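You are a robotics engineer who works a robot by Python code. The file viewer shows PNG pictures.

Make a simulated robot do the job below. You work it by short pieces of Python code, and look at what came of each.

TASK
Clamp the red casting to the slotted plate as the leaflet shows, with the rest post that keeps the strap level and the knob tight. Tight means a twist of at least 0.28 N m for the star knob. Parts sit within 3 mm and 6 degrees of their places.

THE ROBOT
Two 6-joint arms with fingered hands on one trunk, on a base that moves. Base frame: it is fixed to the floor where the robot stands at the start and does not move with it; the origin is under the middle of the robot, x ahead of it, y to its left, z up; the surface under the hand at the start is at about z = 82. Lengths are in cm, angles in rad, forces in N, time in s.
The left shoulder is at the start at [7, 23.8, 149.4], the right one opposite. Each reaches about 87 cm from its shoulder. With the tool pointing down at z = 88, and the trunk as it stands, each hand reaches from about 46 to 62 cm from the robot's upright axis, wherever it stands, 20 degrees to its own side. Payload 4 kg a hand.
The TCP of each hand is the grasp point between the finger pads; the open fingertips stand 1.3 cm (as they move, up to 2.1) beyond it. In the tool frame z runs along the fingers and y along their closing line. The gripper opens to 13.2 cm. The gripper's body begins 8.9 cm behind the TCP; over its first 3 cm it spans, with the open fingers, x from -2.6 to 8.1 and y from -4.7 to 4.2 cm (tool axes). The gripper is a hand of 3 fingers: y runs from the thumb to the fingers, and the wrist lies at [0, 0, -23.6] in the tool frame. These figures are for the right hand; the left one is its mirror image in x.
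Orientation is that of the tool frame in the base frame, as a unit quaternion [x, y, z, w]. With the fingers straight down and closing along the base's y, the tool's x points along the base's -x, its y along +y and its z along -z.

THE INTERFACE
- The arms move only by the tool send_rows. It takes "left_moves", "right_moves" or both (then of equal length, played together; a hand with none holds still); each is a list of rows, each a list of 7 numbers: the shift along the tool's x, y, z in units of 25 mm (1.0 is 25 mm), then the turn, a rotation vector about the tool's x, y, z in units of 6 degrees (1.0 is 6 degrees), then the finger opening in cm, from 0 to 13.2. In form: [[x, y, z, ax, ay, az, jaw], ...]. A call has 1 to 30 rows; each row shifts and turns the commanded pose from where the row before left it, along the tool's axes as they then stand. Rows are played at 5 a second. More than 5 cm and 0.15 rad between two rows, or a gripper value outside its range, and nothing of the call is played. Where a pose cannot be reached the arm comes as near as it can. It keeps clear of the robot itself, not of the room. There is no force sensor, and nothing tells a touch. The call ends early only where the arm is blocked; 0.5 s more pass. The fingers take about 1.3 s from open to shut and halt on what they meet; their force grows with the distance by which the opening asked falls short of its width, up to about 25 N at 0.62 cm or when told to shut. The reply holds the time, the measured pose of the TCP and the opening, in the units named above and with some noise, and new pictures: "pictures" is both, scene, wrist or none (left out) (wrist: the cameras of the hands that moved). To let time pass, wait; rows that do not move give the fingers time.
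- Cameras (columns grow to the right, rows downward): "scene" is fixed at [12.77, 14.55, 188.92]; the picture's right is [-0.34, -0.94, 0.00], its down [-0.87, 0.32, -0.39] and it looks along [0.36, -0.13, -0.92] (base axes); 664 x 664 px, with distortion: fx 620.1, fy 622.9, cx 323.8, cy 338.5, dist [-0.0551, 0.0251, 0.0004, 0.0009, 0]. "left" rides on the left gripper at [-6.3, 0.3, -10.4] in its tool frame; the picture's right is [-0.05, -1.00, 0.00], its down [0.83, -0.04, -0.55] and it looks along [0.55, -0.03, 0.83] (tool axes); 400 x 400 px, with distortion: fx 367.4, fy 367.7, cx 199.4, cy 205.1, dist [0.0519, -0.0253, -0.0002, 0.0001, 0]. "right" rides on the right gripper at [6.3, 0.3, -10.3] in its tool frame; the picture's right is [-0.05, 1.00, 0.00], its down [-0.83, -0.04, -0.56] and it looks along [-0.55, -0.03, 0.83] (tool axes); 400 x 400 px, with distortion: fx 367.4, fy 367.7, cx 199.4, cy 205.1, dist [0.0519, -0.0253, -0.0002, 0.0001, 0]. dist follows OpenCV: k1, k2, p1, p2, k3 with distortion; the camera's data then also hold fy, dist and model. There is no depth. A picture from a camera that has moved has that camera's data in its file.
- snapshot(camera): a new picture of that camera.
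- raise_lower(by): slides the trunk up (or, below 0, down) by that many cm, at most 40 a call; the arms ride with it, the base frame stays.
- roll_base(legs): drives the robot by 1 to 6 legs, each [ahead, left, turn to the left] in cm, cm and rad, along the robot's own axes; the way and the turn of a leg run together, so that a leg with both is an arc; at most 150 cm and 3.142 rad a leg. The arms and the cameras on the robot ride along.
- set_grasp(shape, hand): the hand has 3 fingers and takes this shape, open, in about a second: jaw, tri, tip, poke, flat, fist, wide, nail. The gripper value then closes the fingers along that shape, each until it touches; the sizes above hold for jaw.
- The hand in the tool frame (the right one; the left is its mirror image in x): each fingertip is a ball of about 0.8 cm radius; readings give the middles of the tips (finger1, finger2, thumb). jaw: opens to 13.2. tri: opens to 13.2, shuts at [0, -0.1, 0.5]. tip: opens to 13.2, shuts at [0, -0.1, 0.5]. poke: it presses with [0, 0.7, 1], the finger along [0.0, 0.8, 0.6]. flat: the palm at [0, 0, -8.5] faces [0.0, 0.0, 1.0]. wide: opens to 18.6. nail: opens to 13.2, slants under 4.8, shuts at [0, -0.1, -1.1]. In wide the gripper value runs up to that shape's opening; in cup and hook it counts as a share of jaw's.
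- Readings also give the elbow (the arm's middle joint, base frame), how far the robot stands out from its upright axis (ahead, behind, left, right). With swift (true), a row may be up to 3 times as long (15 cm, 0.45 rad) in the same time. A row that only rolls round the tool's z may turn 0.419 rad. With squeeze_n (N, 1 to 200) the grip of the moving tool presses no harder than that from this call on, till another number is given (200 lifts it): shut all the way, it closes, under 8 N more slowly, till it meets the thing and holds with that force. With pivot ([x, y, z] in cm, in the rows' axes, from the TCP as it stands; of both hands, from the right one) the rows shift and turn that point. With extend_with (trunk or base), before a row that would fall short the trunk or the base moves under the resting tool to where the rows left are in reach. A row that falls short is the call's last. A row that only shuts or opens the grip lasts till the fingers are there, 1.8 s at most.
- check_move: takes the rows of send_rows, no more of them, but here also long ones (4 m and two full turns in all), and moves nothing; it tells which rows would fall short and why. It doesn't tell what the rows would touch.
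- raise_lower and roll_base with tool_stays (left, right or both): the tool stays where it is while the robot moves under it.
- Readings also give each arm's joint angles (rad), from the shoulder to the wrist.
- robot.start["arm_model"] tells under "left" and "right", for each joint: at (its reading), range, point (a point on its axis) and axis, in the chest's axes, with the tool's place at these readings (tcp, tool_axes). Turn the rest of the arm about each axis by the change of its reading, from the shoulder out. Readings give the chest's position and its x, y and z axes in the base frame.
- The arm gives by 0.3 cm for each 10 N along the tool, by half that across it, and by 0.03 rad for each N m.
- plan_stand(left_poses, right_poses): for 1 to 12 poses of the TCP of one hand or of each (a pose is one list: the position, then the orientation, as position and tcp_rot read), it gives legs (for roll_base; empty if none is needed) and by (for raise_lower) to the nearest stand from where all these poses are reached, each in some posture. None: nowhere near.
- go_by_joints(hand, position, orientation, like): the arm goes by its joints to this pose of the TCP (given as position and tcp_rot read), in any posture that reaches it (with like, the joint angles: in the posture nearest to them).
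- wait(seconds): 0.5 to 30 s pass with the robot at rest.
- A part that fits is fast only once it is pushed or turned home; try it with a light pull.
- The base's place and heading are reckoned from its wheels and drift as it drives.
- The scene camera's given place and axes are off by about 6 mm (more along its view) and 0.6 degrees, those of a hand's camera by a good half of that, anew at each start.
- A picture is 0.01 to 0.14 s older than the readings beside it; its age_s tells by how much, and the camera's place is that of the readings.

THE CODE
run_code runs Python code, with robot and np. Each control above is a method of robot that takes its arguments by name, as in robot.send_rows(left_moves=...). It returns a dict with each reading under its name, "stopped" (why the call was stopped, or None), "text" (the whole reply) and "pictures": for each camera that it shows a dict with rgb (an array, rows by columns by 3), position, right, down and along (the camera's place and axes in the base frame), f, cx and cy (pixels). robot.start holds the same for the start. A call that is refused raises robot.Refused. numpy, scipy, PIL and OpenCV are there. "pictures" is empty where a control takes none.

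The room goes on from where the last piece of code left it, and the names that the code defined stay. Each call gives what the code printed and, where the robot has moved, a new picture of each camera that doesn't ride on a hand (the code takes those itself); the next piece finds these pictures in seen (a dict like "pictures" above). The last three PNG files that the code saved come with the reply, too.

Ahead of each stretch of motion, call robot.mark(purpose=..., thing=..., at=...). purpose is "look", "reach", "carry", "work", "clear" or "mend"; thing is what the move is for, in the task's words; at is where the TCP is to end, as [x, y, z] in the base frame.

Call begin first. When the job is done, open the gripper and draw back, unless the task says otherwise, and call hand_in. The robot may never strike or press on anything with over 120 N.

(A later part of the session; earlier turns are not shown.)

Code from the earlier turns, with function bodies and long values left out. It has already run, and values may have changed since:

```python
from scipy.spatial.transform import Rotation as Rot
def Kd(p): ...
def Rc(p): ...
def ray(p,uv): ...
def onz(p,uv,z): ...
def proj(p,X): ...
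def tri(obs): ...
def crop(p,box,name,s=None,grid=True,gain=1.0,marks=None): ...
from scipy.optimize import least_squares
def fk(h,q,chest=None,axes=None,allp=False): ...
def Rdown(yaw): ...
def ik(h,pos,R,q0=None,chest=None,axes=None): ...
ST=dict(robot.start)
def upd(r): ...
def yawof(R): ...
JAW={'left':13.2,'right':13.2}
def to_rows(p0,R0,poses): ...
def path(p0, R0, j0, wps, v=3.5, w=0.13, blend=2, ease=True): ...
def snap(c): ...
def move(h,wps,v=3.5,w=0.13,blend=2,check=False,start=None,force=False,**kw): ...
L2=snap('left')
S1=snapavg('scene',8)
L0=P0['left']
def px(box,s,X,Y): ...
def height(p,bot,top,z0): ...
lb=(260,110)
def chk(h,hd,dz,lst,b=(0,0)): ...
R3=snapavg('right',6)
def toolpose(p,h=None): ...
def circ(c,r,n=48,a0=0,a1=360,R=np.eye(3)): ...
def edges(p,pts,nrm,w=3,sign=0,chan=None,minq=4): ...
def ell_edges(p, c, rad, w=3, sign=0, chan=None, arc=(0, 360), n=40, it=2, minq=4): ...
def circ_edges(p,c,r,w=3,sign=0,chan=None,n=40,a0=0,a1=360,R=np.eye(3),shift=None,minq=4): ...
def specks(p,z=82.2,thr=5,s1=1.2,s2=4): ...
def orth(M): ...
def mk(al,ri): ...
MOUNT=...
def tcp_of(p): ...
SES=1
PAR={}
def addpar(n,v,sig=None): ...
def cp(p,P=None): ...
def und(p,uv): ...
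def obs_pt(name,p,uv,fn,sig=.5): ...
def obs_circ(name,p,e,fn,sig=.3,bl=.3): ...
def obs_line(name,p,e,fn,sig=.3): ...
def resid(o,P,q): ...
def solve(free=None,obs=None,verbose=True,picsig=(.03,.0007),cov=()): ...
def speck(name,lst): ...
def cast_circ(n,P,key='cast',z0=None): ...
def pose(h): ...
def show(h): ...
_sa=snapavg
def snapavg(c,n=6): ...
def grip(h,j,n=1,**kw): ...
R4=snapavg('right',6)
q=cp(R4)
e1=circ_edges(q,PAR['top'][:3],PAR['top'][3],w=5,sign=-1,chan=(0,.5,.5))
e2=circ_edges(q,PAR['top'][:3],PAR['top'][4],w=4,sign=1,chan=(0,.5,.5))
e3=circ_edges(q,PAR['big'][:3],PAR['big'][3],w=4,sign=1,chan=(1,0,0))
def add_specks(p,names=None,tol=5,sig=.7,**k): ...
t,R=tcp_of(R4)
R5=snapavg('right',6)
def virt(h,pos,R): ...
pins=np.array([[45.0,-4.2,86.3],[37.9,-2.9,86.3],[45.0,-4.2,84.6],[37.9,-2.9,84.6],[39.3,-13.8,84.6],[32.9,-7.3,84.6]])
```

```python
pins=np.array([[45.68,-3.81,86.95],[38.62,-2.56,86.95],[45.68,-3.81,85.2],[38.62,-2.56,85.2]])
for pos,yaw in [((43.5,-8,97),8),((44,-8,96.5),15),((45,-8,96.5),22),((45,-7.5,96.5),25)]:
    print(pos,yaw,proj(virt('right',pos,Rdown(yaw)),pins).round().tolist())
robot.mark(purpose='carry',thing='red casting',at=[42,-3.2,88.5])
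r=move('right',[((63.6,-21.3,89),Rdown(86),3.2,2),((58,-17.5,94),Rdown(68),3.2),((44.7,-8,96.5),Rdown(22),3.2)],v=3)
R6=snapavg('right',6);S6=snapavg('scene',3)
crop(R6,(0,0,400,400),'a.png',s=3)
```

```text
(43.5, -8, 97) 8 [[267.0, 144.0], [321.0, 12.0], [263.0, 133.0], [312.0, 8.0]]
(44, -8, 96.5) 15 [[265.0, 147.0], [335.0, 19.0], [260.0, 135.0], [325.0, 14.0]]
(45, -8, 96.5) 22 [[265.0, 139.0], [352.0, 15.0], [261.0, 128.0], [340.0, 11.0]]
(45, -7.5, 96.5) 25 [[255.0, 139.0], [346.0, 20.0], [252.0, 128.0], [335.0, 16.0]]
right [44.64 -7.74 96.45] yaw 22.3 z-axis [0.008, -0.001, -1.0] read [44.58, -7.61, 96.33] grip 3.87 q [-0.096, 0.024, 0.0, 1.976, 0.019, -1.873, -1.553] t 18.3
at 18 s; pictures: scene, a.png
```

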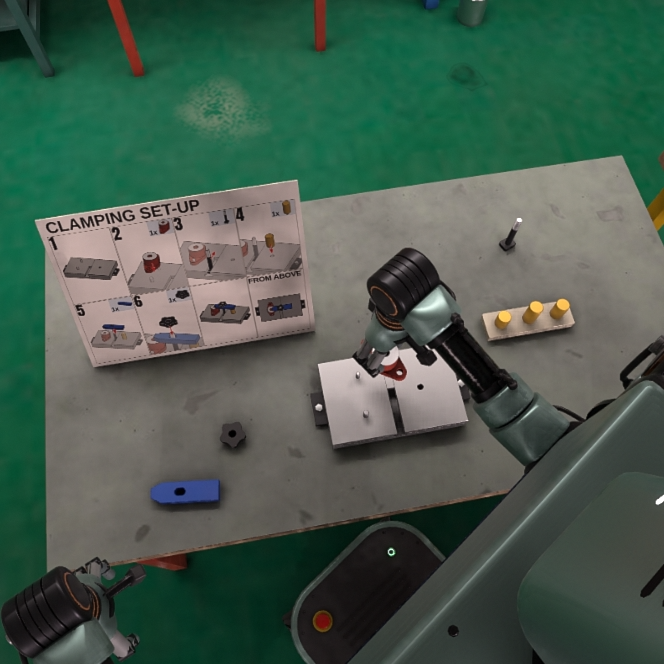

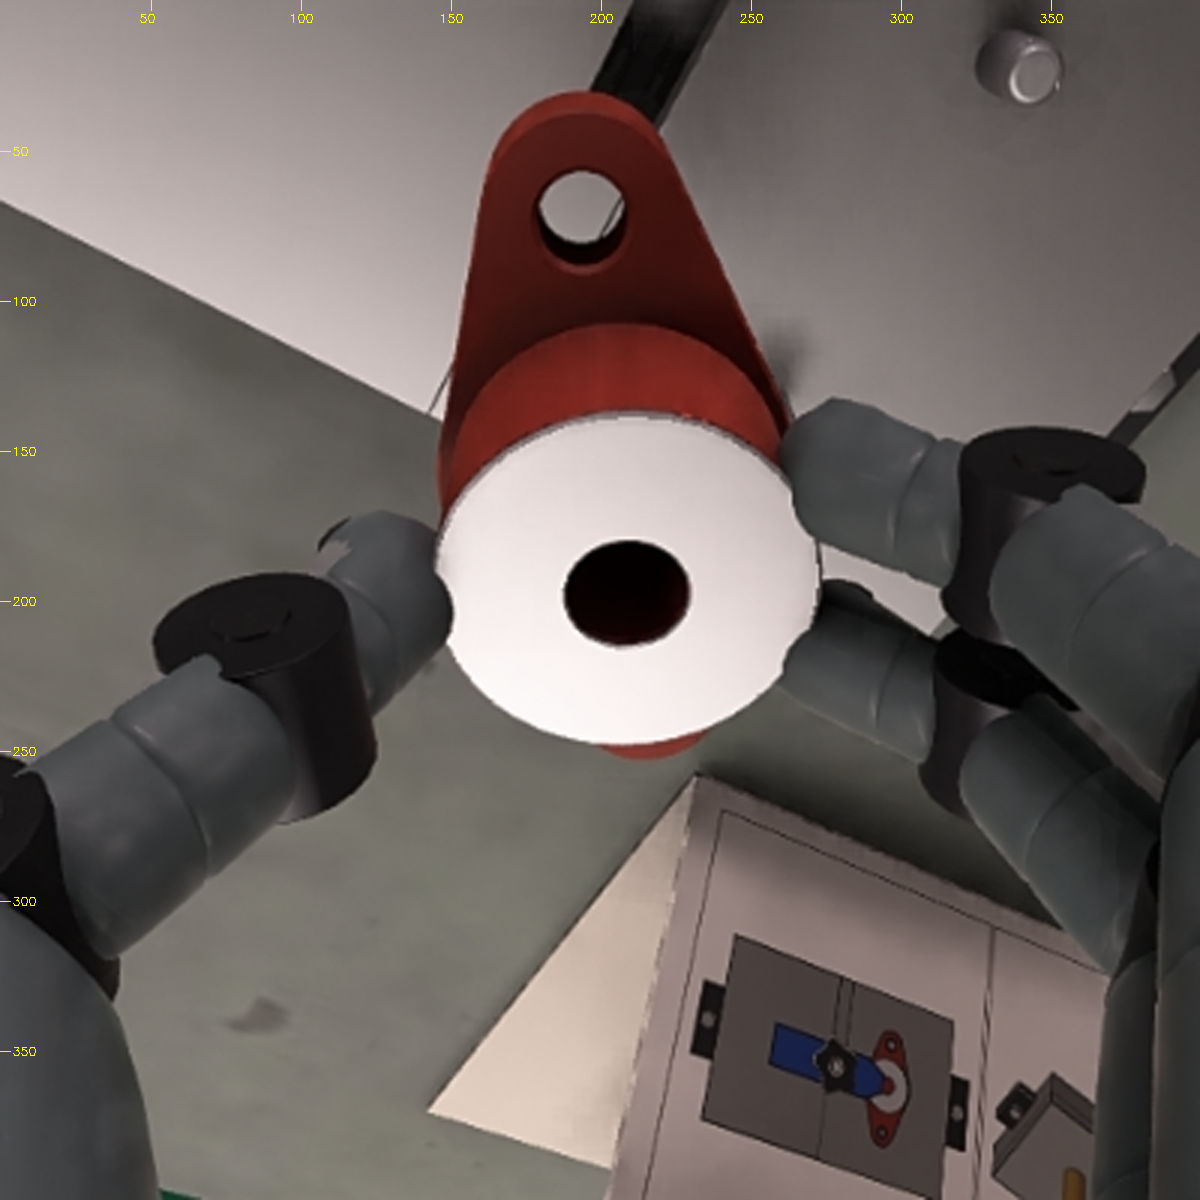

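```python
print(ST['right_fingertips'])
def toolcam(p):
    "corrected camera in tool frame"
    q=cp(dict(p,ses=SES)); t,R=tcp_of(p); q['position']=R.T@(q['position']-t); q['R']=R.T@q['R']; q['right'],q['down'],q['along']=q['R'].T; return q
CD=dict(top=((0,0,0),2.179),bore=((0,0,0),.695),big=((-3.385,0,-2.847),.522),small=((3.79,0,-2.835),.426))
def cast_pose(x): return np.array(x[:3]),Rot.from_rotvec([x[3],x[4],0]).as_matrix()@Rot.from_rotvec([0,0,x[5]]).as_matrix()@np.diag([-1.,1,-1])
def fit_cast(p,x0,name='a.png'):
    q=toolcam(p); x=np.array(x0,float)
    for it,w in enumerate([7,4,3]):
        c,R=cast_pose(x); es={}
        es['top']=np.vstack([circ_edges(q,c,2.179,w=w,sign=-1,chan=(0,.5,.5),R=R,a0=a,a1=b,n=16) for a,b in[(-48,60),(130,245)]])
        es['bore']=circ_edges(q,c,.695,w=w,sign=1,chan=(0,.5,.5),R=R,n=24)
        es['ear']=circ_edges(q,c+R@[-3.385,0,-2.847],.56,w=min(w,4),sign=0,chan=(1,0,0),R=R,n=24,minq=2)
        es['tip']=circ_edges(q,c+R@EAR[0],EAR[1],w=w,sign=-1,chan=(1,-.5,-.5),R=R,n=14,a0=120,a1=245,minq=2)
        def f(x):
            c,R=cast_pose(x); out=[]
            for n,(o,r),sg in[('top',CD['top'],.4),('bore',CD['bore'],.4),('tip',EAR,.4)]:
                v=und(p,es[n])@q['R'].T; C=c+R@o; N=R[:,2]; t=((C-q['position'])@N)/(v@N)
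                out.append((np.linalg.norm(q['position']+v*t[:,None]-C,axis=1)-r)*367/t/sg)
            return np.r_[np.concatenate(out),x[3:5]/.05]
        s=least_squares(f,x,loss='soft_l1'); x=s.x
    crop(p,(120,20,300,270),name,s=4,marks=np.vstack([es['top'],es['bore'],es['tip']]),gain=1.3)
    print('cast in tool',x[:3],'tilt deg',np.degrees(x[3:5]),'yaw',np.degrees(x[5]),'rms',np.sqrt(np.mean(s.fun**2))*.4); return x
# the ear's lower outline as a further feature, learnt from the view on the table
q=cp(R4);u=(PAR['small'][:3]-PAR['big'][:3]);u[2]=0;u/=np.linalg.norm(u);Rw=np.c_[u,np.cross([0,0,1],u),[0,0,1]]
zb=PAR['ztab'][0]
e=circ_edges(q,np.r_[PAR['big'][:2],zb],1.2,w=6,sign=-1,chan=(1,-.5,-.5),R=Rw,n=20,a0=130,a1=235,minq=2)
X=np.array([Rw.T@(onz(q,uv,zb)-PAR['top'][:3]) for uv in e]); s=least_squares(lambda x:np.hypot(X[:,0]-x[0],X[:,1]-x[1])-x[2],[-3.4,0,1.2]);print(s.x,np.abs(s.fun).max(),X[0,2])
EAR=(np.array([s.x[0],s.x[1],X[0,2]]),s.x[2])
x4=fit_cast(R4,[0,.06,-.63,0,0,-.07],'a.png');x5=fit_cast(R5,[0,.2,-.6,0,0,-.07],'b.png');x6=fit_cast(R6,[0,.2,0.1,0,0,-.07],'c.png')
```

```text
[[1.14, 2.53, 0.49], [-1.12, 2.55, 0.31], [0.04, -2.64, 0.27]]
[-3.14 -0.    1.35] 0.11442192939822426 -3.968226984279923
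cast in tool [ 0.    0.05 -0.63] tilt deg [ 0.16 -0.41] yaw -4.820066690410121 rms 0.696834162980133
cast in tool [-0.08  0.25 -0.63] tilt deg [ 0.67 -0.9 ] yaw -4.920764389420119 rms 0.6682989135640967
cast in tool [-0.11  0.23  0.11] tilt deg [1.59 1.2 ] yaw -4.096375094443522 rms 0.7020181296428123
at 18 s; pictures: a.png, b.png, c.png
```

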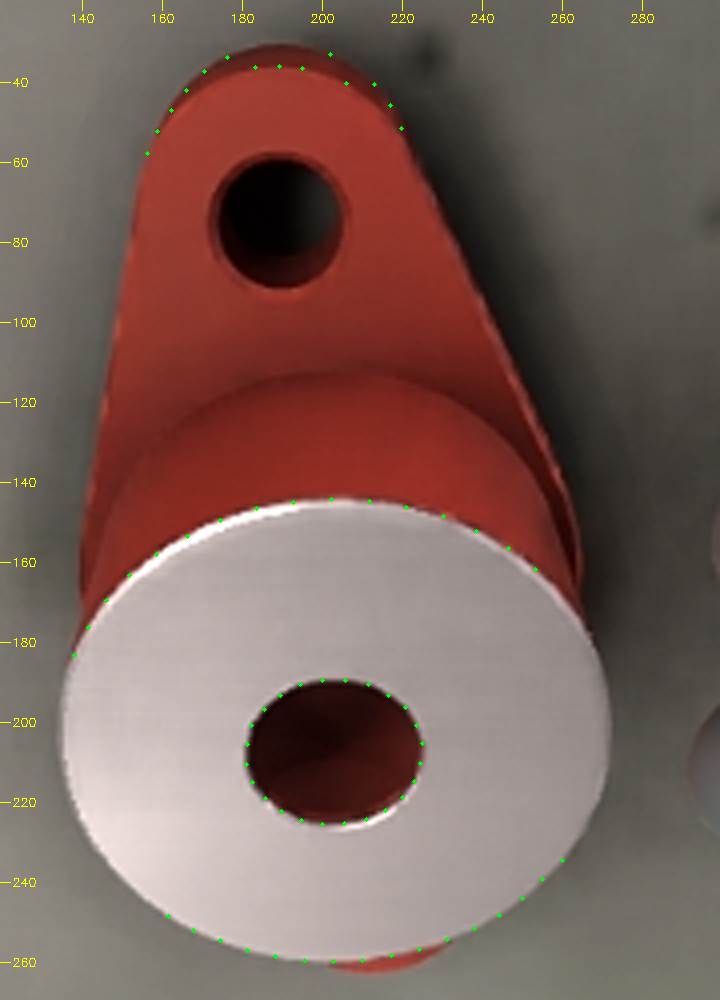

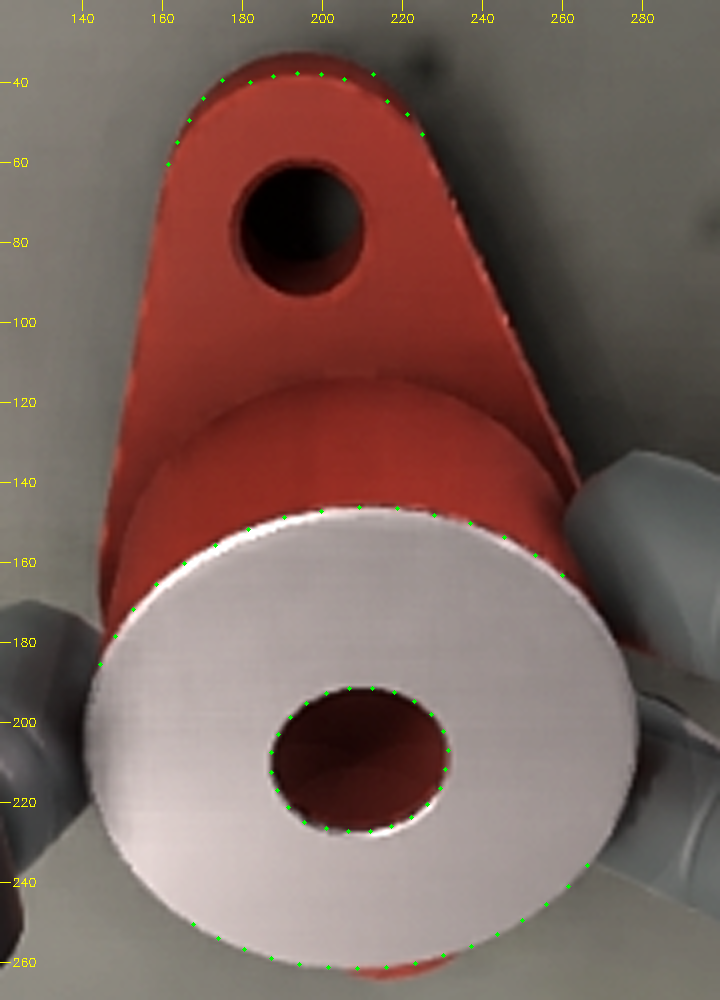

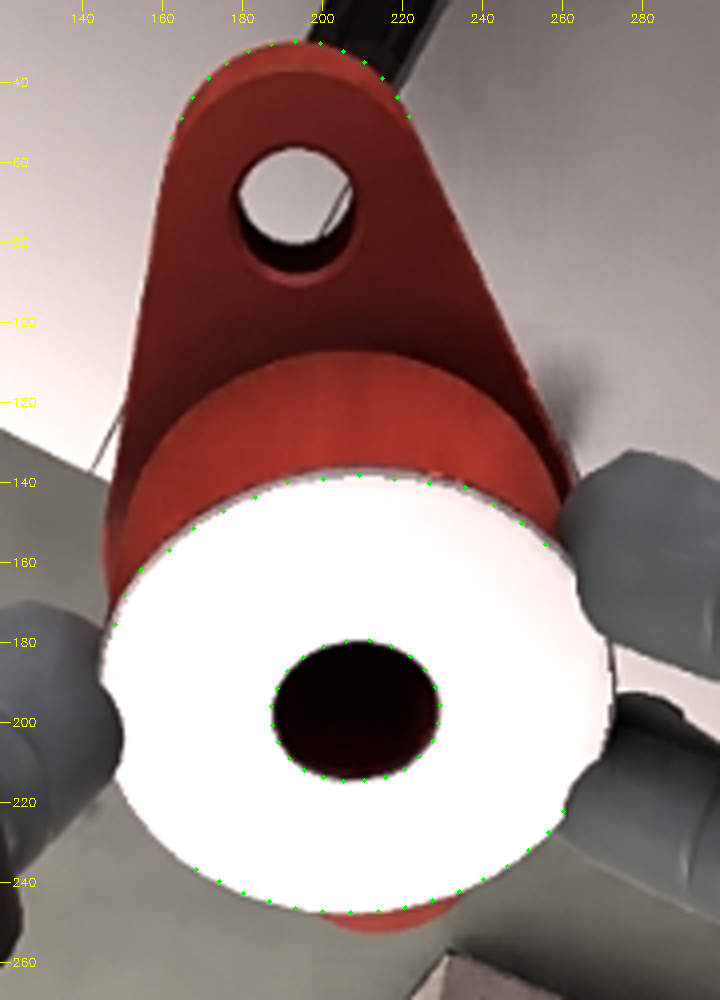

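```python
r=robot.snapshot(camera='right');print(r['taken'],r['pictures']['right']['age_s'])
R7=snapavg('right',4)
x7=fit_cast(R7,x6,'c.png');print(np.abs(R7['rgb'].astype(float)-R6['rgb']).mean(),R7['position']-R6['position'])
crop(R7,(310,0,370,50),'a.png',s=16,gain=1.5)
```

```text
0.098
cast in tool [-0.11  0.23  0.11] tilt deg [1.58 1.21] yaw -4.11182842408914 rms 0.705920266625575
0.6347083333333333 [ 0.  0. -0.]
at 18 s; pictures: c.png, a.png
```

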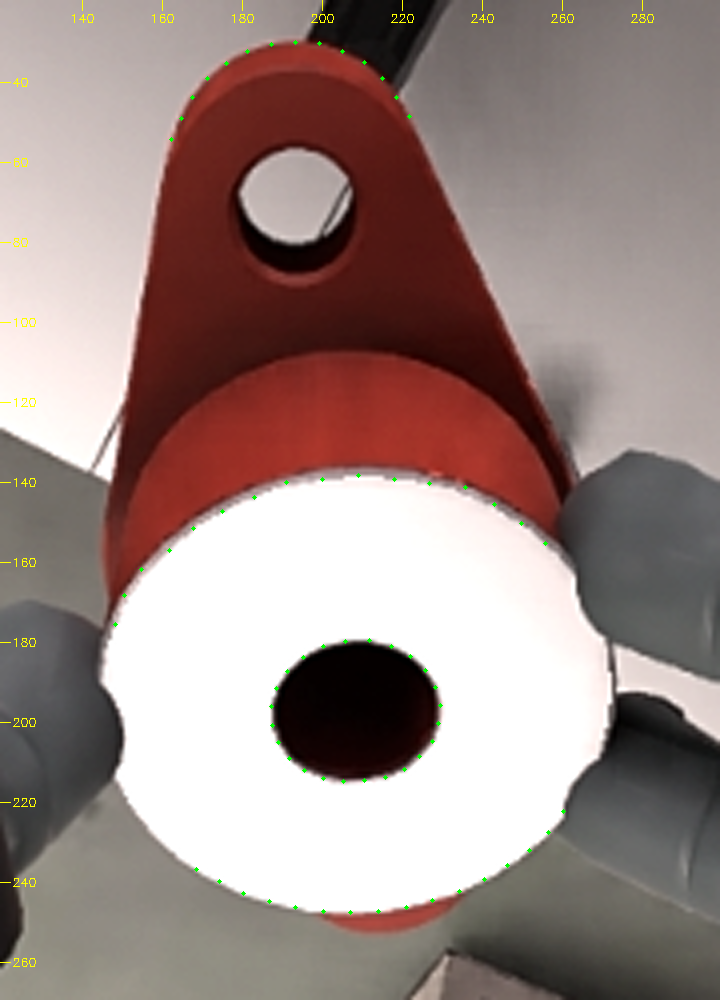

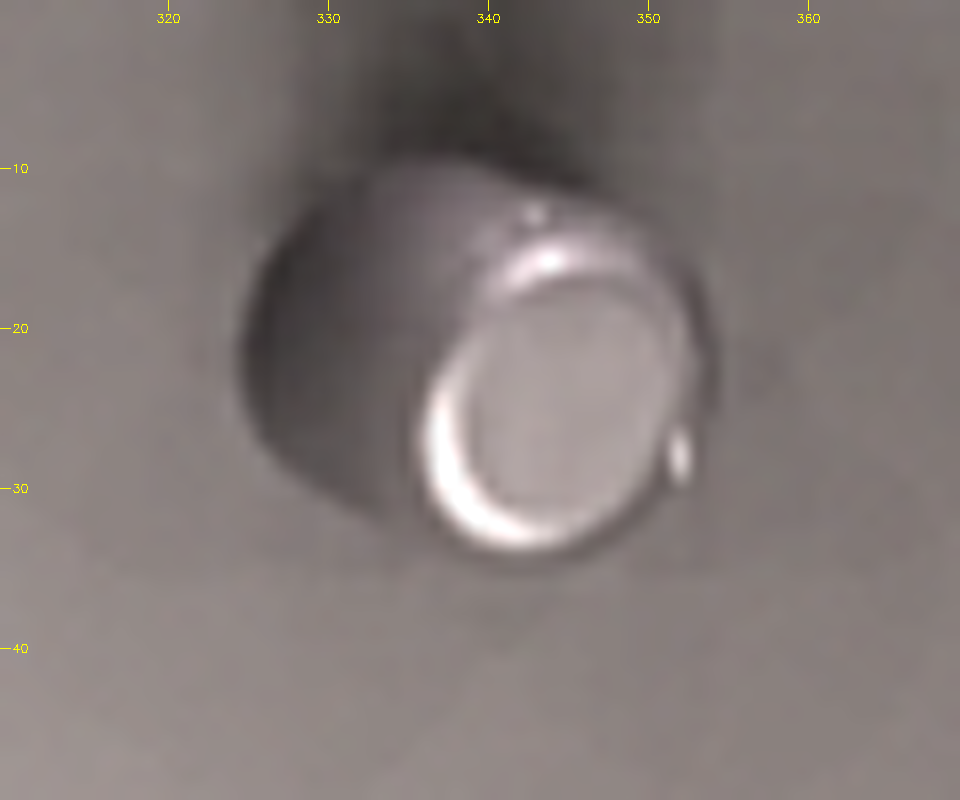

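```python
addpar('plate',[41.0,-8.1,85.1,np.radians(-10)]); addpar('pdim',[7.5,12.,.7],[.3,.3,.2])
def PL(P,x,y,z=0):
    c=P['plate'];co,si=np.cos(c[3]),np.sin(c[3]); return np.array([c[0]+co*x-si*y,c[1]+si*x+co*y,c[2]+z])
b=(300,325)
Cs=[px(b,6,*c) for c in [(107,236),(880,102),(1010,572),(198,720)]]
C=np.array([onz(cp(S1),c,85.1) for c in Cs]);print(C,C.mean(0));PAR['plate'][:2]=C.mean(0)[:2]
EDG={'far':lambda P:(PL(P,P['pdim'][0],-P['pdim'][1]),PL(P,P['pdim'][0],P['pdim'][1])),
     'near':lambda P:(PL(P,-P['pdim'][0],-P['pdim'][1]),PL(P,-P['pdim'][0],P['pdim'][1])),
     'left':lambda P:(PL(P,-P['pdim'][0],P['pdim'][1]),PL(P,P['pdim'][0],P['pdim'][1])),
     'right':lambda P:(PL(P,-P['pdim'][0],-P['pdim'][1]),PL(P,P['pdim'][0],-P['pdim'][1]))}
def seg_edges(p,a,b,w=3,sign=0,n=20,chan=None,minq=3):
    a=np.array(a,float);b=np.array(b,float);d=b-a;nr=np.array([-d[1],d[0]])
    return edges(p,a+np.linspace(0,1,n)[:,None]*d,[nr]*n,w,sign,chan,minq)
mk_={}
def addline(name,p,a,b,fn=None,w=3,sign=0,sig=.4,**k):
    e=seg_edges(p,a,b,w,sign,**k); obs_line(name,p,e,fn or EDG[name],sig); mk_.setdefault(id(p),[]).append(e); return e
Cs=np.array(Cs)
def lerp(a,b,t): return a+(b-a)*t
for n,i,j in[('far',0,1),('right',1,2),('near',2,3),('left',3,0)]: addline(n,S1,lerp(Cs[i],Cs[j],.05),lerp(Cs[i],Cs[j],.95),w=2,sign=1,n=30,sig=.3)
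addline('far',L0,px(lb,7,420,138),px(lb,7,970,253),w=2,sign=1,sig=.6)
addline('left',L0,px(lb,7,82,890),px(lb,7,395,150),w=2,sign=1,sig=.6)
addline('near',L0,px(lb,7,650,1016),px(lb,7,90,915),w=2,sign=1,sig=.6)
addline('far',R6,(3,68.5),(138,136.5),w=3,sign=-1)
addpar('pin2',[-3.4,4.9,1.7]);addpar('pin1',[3.8,4.9,1.7])
obs_pt('pin2',S1,px((345,360),12,253,628),lambda P:PL(P,*P['pin2']),.5);obs_pt('pin1',S1,px((345,360),12,156,160),lambda P:PL(P,*P['pin1']),.5)
obs_pt('pin2',L0,px(lb,7,543,853),lambda P:PL(P,*P['pin2']),.6);obs_pt('pin1',L0,px(lb,7,742,490),lambda P:PL(P,*P['pin1']),.6)
obs_pt('pin2',R6,px((310,0),16,563,397),lambda P:PL(P,*P['pin2']),.5)
addpar('hole',[0,-5.6,.55]); e=circ_edges(cp(S1),onz(cp(S1),(419.9,386.2),85.1),.55,w=2,sign=1,n=20);obs_circ('hole',S1,e,lambda P:(PL(P,P['hole'][0],P['hole'][1]),P['hole'][2]))
add_specks(R6,thr=2.5)
solve(cov=['cam_right','cam_left','cam_scene','ses0','ztab','plate','pdim','pin1','pin2','hole'])
print(np.degrees(PAR['plate'][3]),PL(PAR,*PAR['pin1']),PL(PAR,*PAR['pin2']))
crop(R6,(0,0,400,400),'a.png',s=2,marks=np.vstack(mk_[id(R6)]+[proj(cp(R6),[PL(PAR,*PAR['pin2']),PL(PAR,*PAR['pin2'][:2]),PL(PAR,*PAR['pin1'][:2])])]))
crop(S1,(300,325,480,465),'b.png',s=6,marks=np.vstack(mk_[id(S1)]))
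crop(L0,(260,110,400,270),'c.png',s=6,gain=1.5,marks=np.vstack(mk_[id(L0)]))
```

```text
[[ 50.35   2.02  85.1 ]
 [ 46.34 -21.58  85.1 ]
 [ 31.61 -19.03  85.1 ]
 [ 35.66   4.57  85.1 ]] [40.99 -8.51 85.1 ]
s11 [0.5 2.4]; 
chi2 56.239369393551925 881
  res s11 right [16] 0.79
cam_right [-0.1067, -0.1376, -0.1815, 0.0061, 0.0006, 0.0013] +- [0.081, 0.125, 0.158, 0.002, 0.002, 0.002]
cam_left [0.1004, 0.247, 0.3922, -0.0025, 0.0009, -0.0012] +- [0.142, 0.166, 0.161, 0.003, 0.003, 0.003]
cam_scene [-0.0373, -0.424, -0.3807, 0.0036, 0.0011, 0.0019] +- [0.34, 0.337, 0.26, 0.003, 0.003, 0.003]
ses0 [0.0138, -0.0646, -0.0055] +- [0.085, 0.167, 0.002]
ztab [82.151] +- [0.195]
plate [41.074, -8.476, 85.327, -0.174] +- [0.071, 0.08, 0.199, 0.003]
pdim [7.502, 11.946, 0.7] +- [0.026, 0.034, 0.2]
pin1 [3.808, 5.414, 1.704] +- [0.062, 0.079, 0.138]
pin2 [-3.337, 5.413, 1.73] +- [0.046, 0.059, 0.111]
hole [-0.039, -5.199, 0.514] +- [0.039, 0.039, 0.057]
-9.95809357592218 [45.76 -3.8  87.03] [38.72 -2.57 87.06]
at 18 s; pictures: a.png, b.png, c.png
```

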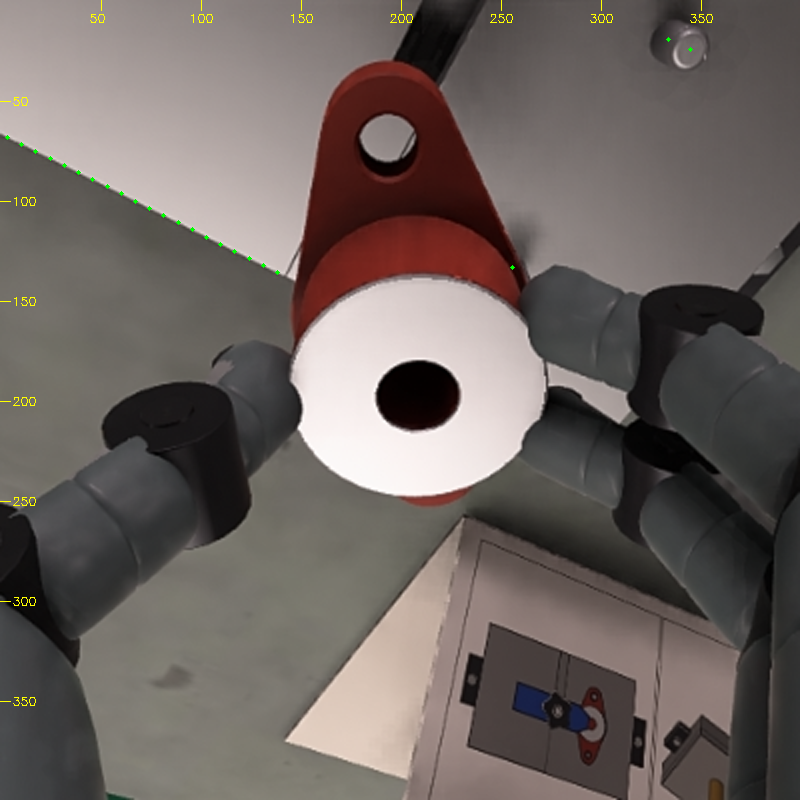

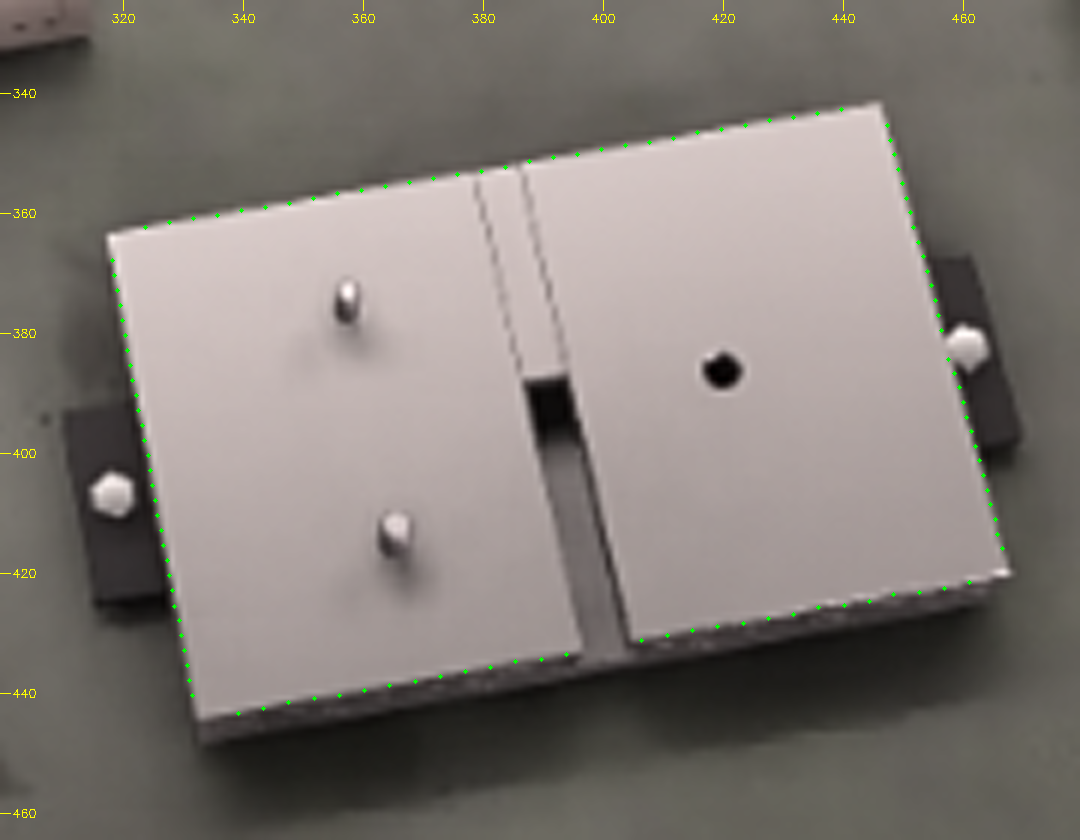

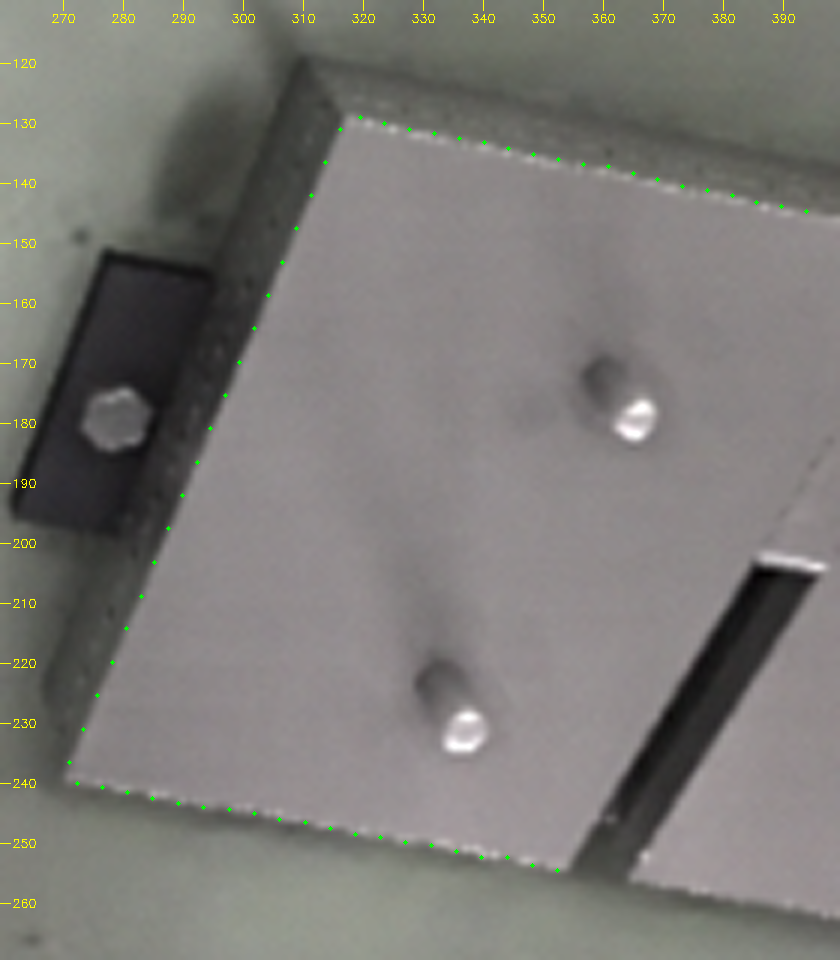

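```python
def learn(p,c,r,z,**k):
    q=cp(p); e=circ_edges(q,PAR['top'][:3]+Rw@np.array([c,0,z]),r,R=Rw,**k)
    X=np.array([Rw.T@(onz(q,uv,PAR['top'][2]+z)-PAR['top'][:3]) for uv in e]); s=least_squares(lambda x:np.hypot(X[:,0]-x[0],X[:,1])-x[1],[c,r],loss='soft_l1',f_scale=.01);print(s.x,np.abs(s.fun).max(),len(e)); return (np.array([s.x[0],0,z]),s.x[1])
NE=learn(R4,-3.385,1.1,-2.847,w=3,sign=-1,chan=(1,0,0),n=20,a0=130,a1=235,minq=2)
FE=learn(R3,3.79,1.05,-2.847,w=3,sign=-1,chan=(1,-.5,-.5),n=20,a0=-60,a1=65,minq=2)
FE4=learn(R4,3.79,1.05,-2.847,w=3,sign=-1,chan=(1,-.5,-.5),n=20,a0=-30,a1=30,minq=2)
def fit_cast(p,x0,name='a.png',nsign=1):
    q=toolcam(p); x=np.array(x0,float)
    for it,w in enumerate([5,3,2.5]):
        c,R=cast_pose(x); F=[]
        F.append((CD['top'],np.vstack([circ_edges(q,c,2.179,w=w,sign=-1,chan=(0,.5,.5),R=R,a0=a,a1=b,n=16) for a,b in[(-45,55),(130,245)]]),True))
        F.append((CD['bore'],circ_edges(q,c,.695,w=w,sign=1,chan=(0,.5,.5),R=R,n=24),True))
        F.append((NE,circ_edges(q,c+R@NE[0],NE[1],w=min(w,3),sign=nsign,chan=(1,0,0),R=R,n=14,a0=140,a1=225,minq=2),False))
        F.append((NE,np.vstack([circ_edges(q,c+R@NE[0],NE[1],w=w,sign=-1,chan=(1,-.5,-.5),R=R,n=4,a0=a,a1=a+10,minq=2) for a in(103,249)]),False))
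        F.append((FE,circ_edges(q,c+R@FE[0],FE[1],w=min(w,3),sign=-1,chan=(1,-.5,-.5),R=R,n=14,a0=-38,a1=40,minq=2),False))
        def f(y):
            c,R=cast_pose(y); out=[]
            for k,((o,r),e,bl) in enumerate(F):
                v=und(p,e)@q['R'].T; C=c+R@o; N=R[:,2]; t=((C-q['position'])@N)/(v@N)
                out.append(((np.linalg.norm(q['position']+v*t[:,None]-C,axis=1)-r)*367/t-(y[6+k] if bl else 0))/.4)
            return np.r_[np.concatenate(out),y[3:5]/.05,y[6:]/.2]
        s=least_squares(f,np.r_[x,0,0],loss='soft_l1'); x=s.x[:6]
    crop(p,(120,20,300,270),name,s=4,marks=np.vstack([e for _,e,_ in F]),gain=1.3)
    c,R=cast_pose(x)
    print('cast in tool',x[:3],'tilt deg',np.degrees(x[3:5]),'yaw',np.degrees(x[5]),'rms',np.sqrt(np.mean(s.fun**2))*.4,'holes',c+R@[-3.385,0,-3.9],c+R@[3.79,0,-3.9]); return x
x4=fit_cast(R4,x4,'a.png',-1);x5=fit_cast(R5,x5,'b.png',-1);x6=fit_cast(R7,x6,'c.png')
```

```text
[-3.37  1.19] 0.006393406795547563 20
[3.83 1.06] 0.02384663401768794 20
[3.39 1.54] 0.03688231369078432 20
cast in tool [ 0.05  0.01 -0.73] tilt deg [ 0.48 -0.33] yaw -3.966562080587531 rms 0.23703381061736697 holes [ 3.41 -0.26  3.19] [-3.75  0.24  3.15]
cast in tool [ 0.    0.21 -0.78] tilt deg [ 0.77 -0.42] yaw -4.060609223613056 rms 0.290989187181073 holes [ 3.35 -0.08  3.14] [-3.81  0.42  3.1 ]
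cast in tool [-0.13  0.19  0.13] tilt deg [ 1.43 -0.07] yaw -4.169570056912872 rms 0.5074159684682036 holes [ 3.24 -0.15  4.02] [-3.91  0.37  4.03]
at 18 s; pictures: a.png, b.png, c.png
```

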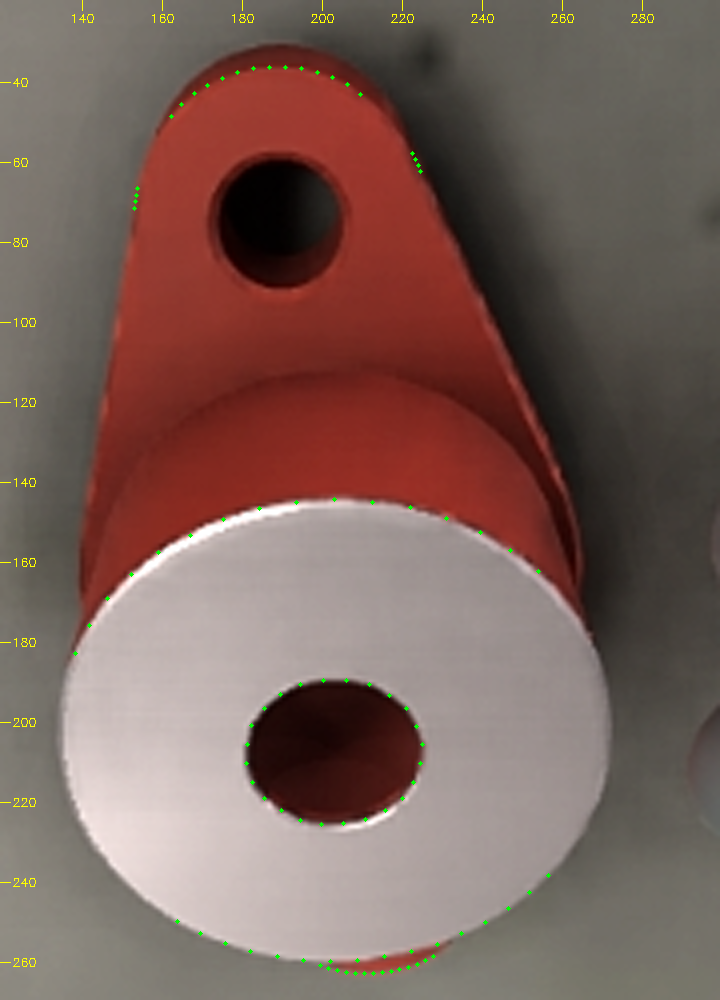

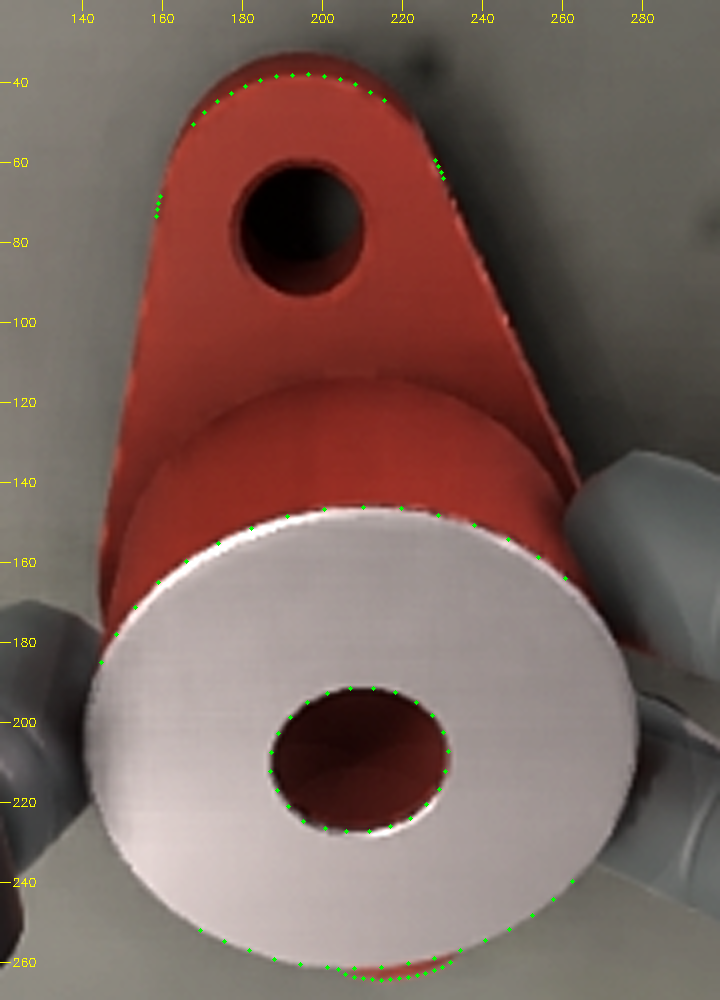

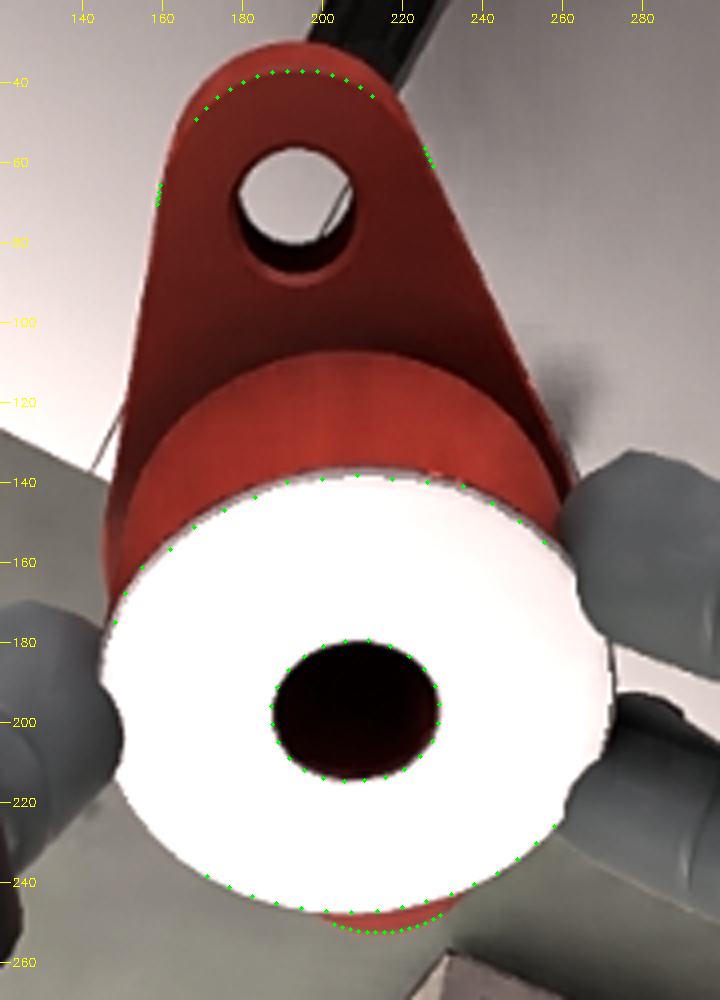

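```python
Rt=Rdown(-14.05); mid=(PL(PAR,*PAR['pin1'])+PL(PAR,*PAR['pin2']))/2; hm=np.array([-.305,.115,3.95])
tg=mid+[0,0,.55]-Rt@hm; print(tg)
r=move('right',[(tg+[0.2,-0.4,1.2],Rdown(-11),3.2),(tg,Rt,3.2,1.0)],v=2,w=.12)
R8=snapavg('right',6);S8=snapavg('scene',3)
x8=fit_cast(R8,x6,'c.png');print(ST['right_fingertips'])
crop(R8,(0,0,400,400),'a.png',s=3,marks=proj(cp(R8),[PL(PAR,*PAR['pin2']),PL(PAR,*PAR['pin2'][:2]),PL(PAR,*PAR['pin1'])]))
crop(S8,(310,330,430,450),'b.png',s=8)
```

```text
[41.92 -3.22 91.54]
right [42.   -3.35 91.34] yaw -14.1 z-axis [-0.001, -0.003, -1.0] read [42.06, -3.35, 91.13] grip 3.87 q [-0.136, -0.169, 0.0, 1.843, -0.171, -1.705, -0.972] t 20.4
cast in tool [-0.13  0.19  0.12] tilt deg [ 1.42 -0.11] yaw -4.162330361308215 rms 0.5239143937413221 holes [ 3.24 -0.15  4.02] [-3.92  0.37  4.02]
[[1.14, 2.53, 0.49], [-1.12, 2.55, 0.31], [0.04, -2.64, 0.27]]
at 20 s; pictures: scene, c.png, a.png, b.png
```

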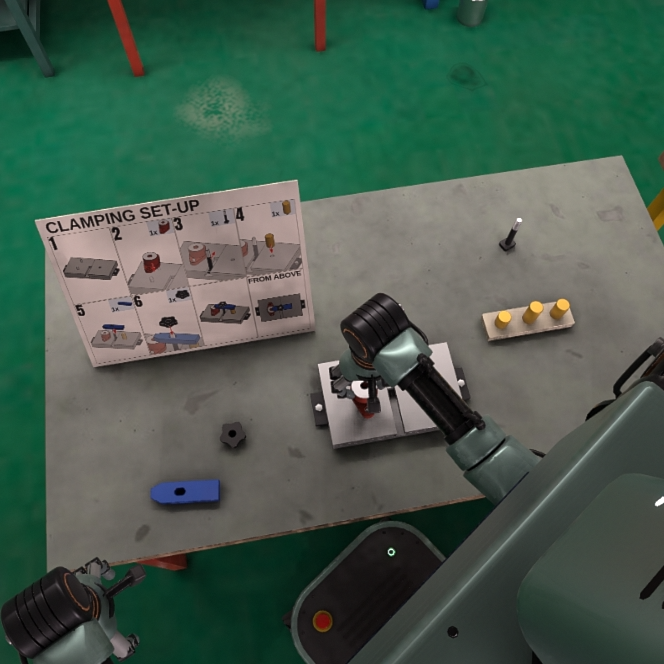

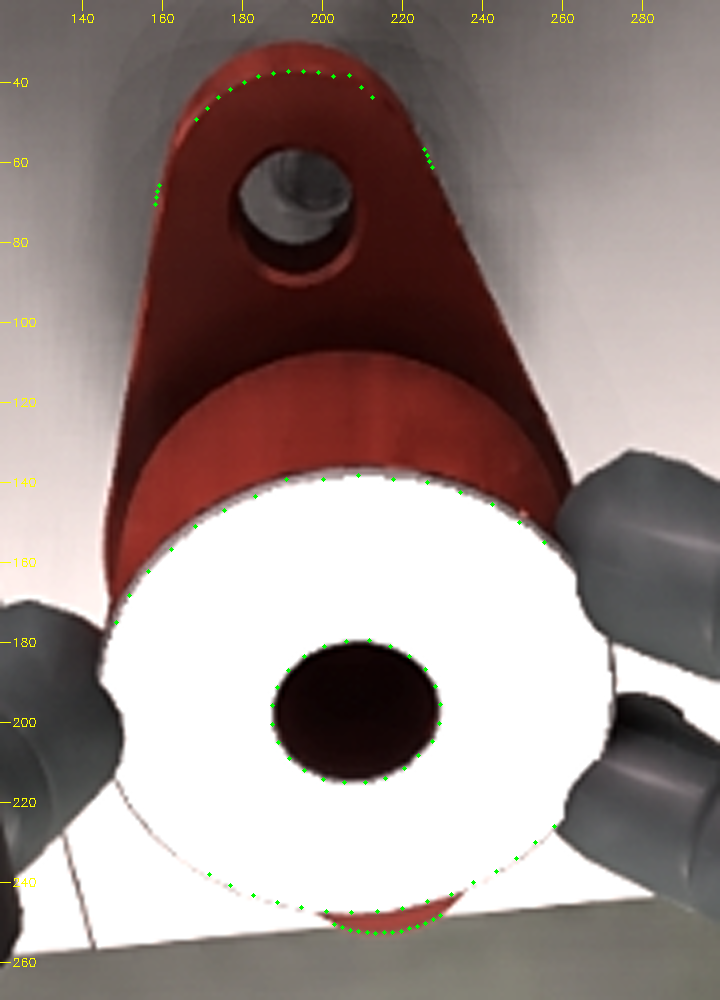

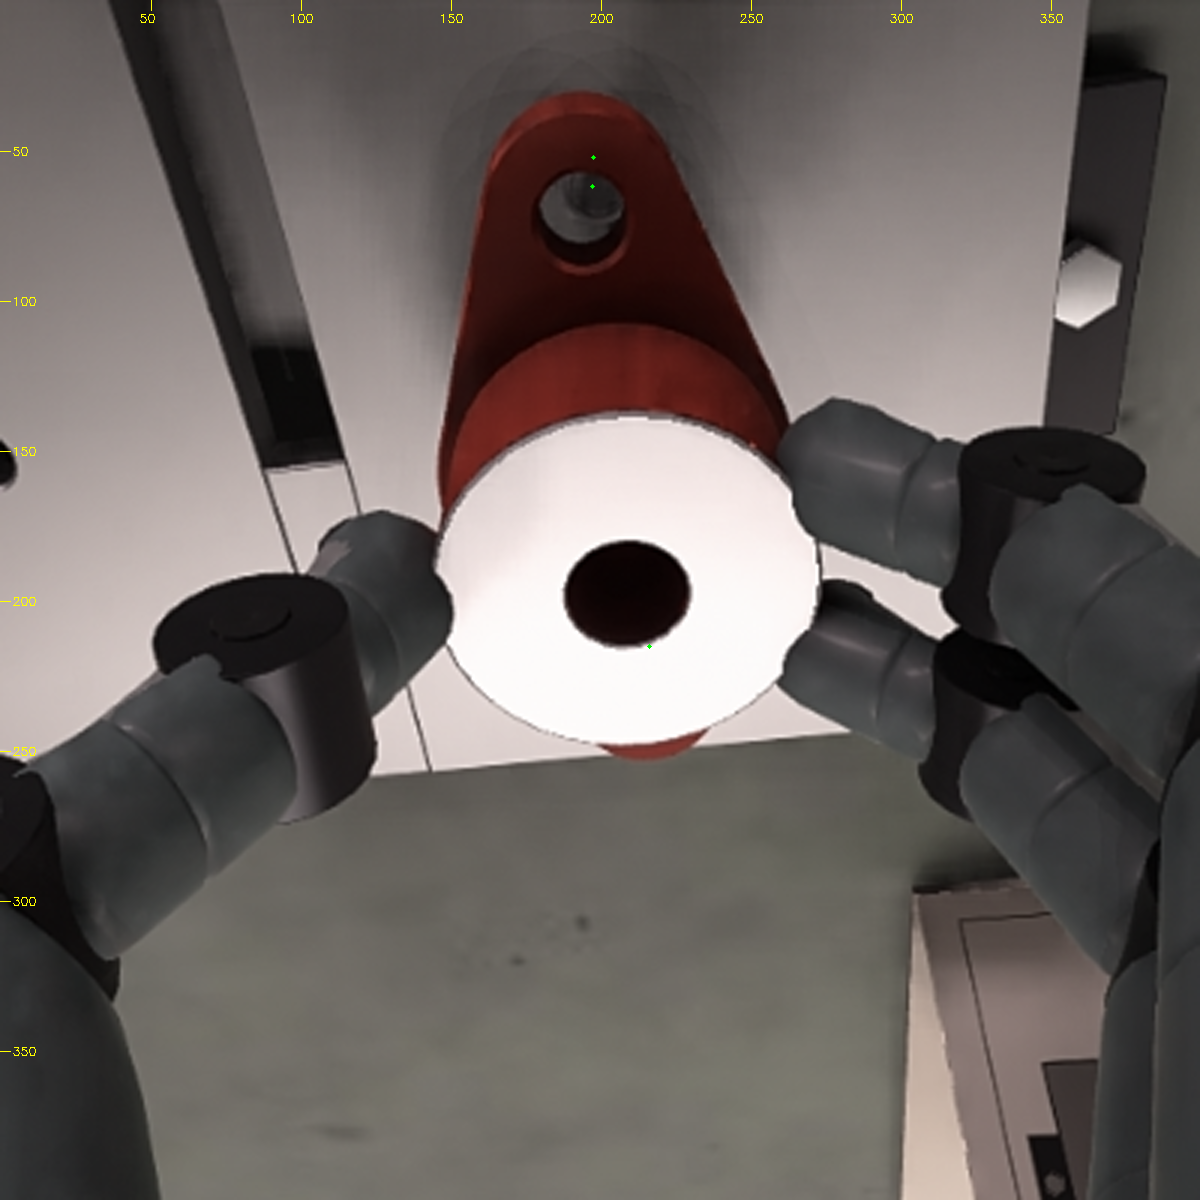

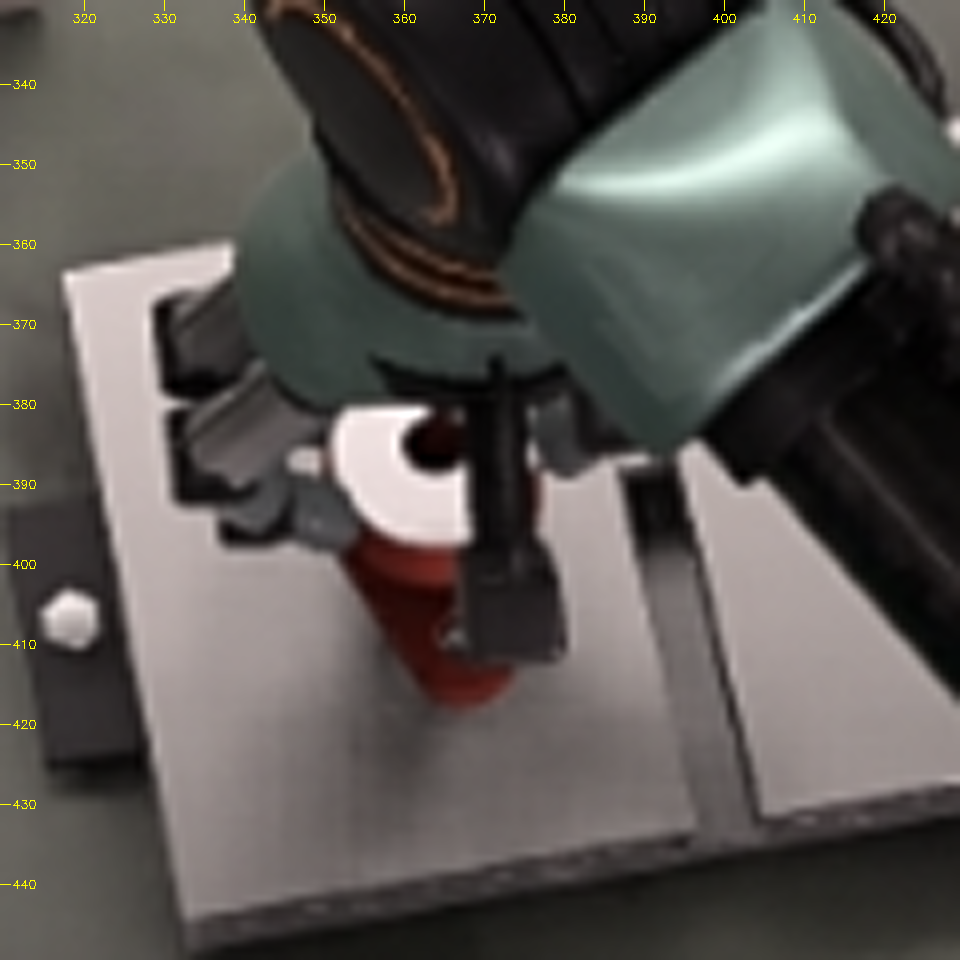

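```python
addpar('slot',[0.,.7,.7])  # centre y, half width, end x
SL=lambda P:(PL(P,-7,P['slot'][0]+P['slot'][1]),PL(P,7,P['slot'][0]+P['slot'][1]))
SR=lambda P:(PL(P,-7,P['slot'][0]-P['slot'][1]),PL(P,7,P['slot'][0]-P['slot'][1]))
SE=lambda P:(PL(P,P['slot'][2],-1),PL(P,P['slot'][2],1))
addline('far',R8,(126,258.5),(198,252),w=3,sign=-1);addline('far',R8,(240,248),(280,244.5),w=3,sign=-1)
addline('left',R8,(362.5,3),(357,75),w=3,sign=1);addline('left',R8,(351,112),(348.5,138),w=3,sign=1)
addline('SR',R8,(37,3),(86,152),fn=SR,w=3,sign=1,sig=.6);addline('SL',R8,(74,3),(114,150),fn=SL,w=3,sign=-1,sig=.6)
addline('SE',R8,(90,156),(112,154),fn=SE,w=3,sign=1,sig=.8)
addline('SL',S1,px((345,360),12,515,365),px((345,360),12,620,870),fn=SL,w=2,sign=1,sig=.4);addline('SR',S1,px((345,360),12,603,350),px((345,360),12,718,850),fn=SR,w=2,sign=-1,sig=.4)
add_specks(R8,thr=3)
solve(cov=['cam_right','ses0','ztab','plate','pdim','pin1','pin2','hole','slot'])
print(np.degrees(PAR['plate'][3]),PL(PAR,*PAR['pin1']),PL(PAR,*PAR['pin2']))
q=cp(R8);p2=PL(PAR,*PAR['pin2'])
crop(R8,(170,45,220,100),'a.png',s=18,gain=2.5,marks=np.vstack([proj(q,circ(p2,.3,16)),proj(q,circ(p2-[0,0,.3],.48,24))]))
crop(R8,(0,0,400,400),'b.png',s=2,marks=np.vstack(mk_[id(R8)]))
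crop(R8,(25,0,135,170),'c.png',s=6,gain=2.5)
t,R=tcp_of(R8); print([t+R@np.array(h) for h in[(3.27,-.14,3.93),(-3.88,.37,3.93)]],PAR['pic%d'%id(R8)])
```

```text
s9 [ 1.1 -0.7]; s10 [ 1.  -0.4]; s11 [ 0.2 -0.2]; 
chi2 63.93718971073838 1067
cam_right [-0.1268, -0.0901, -0.2099, 0.0063, 0.001, 0.0018] +- [0.069, 0.119, 0.155, 0.002, 0.002, 0.002]
ses0 [0.0476, 0.0485, -0.0069] +- [0.077, 0.147, 0.002]
ztab [82.176] +- [0.191]
plate [41.137, -8.434, 85.254, -0.175] +- [0.054, 0.056, 0.194, 0.003]
pdim [7.511, 11.939, 0.7] +- [0.025, 0.032, 0.2]
pin1 [3.807, 5.417, 1.73] +- [0.062, 0.079, 0.136]
pin2 [-3.388, 5.402, 1.738] +- [0.039, 0.045, 0.09]
hole [-0.039, -5.192, 0.514] +- [0.038, 0.038, 0.057]
slot [0.018, 0.718, 0.746] +- [0.03, 0.011, 0.038]
-10.048543730926202 [45.83 -3.76 86.98] [38.74 -2.52 86.99]
[array([38.79, -2.7 , 87.41]), array([45.85, -3.95, 87.41])] [ 0.   -0.01  0.02 -0.   -0.    0.  ]
at 20 s; pictures: a.png, b.png, c.png
```

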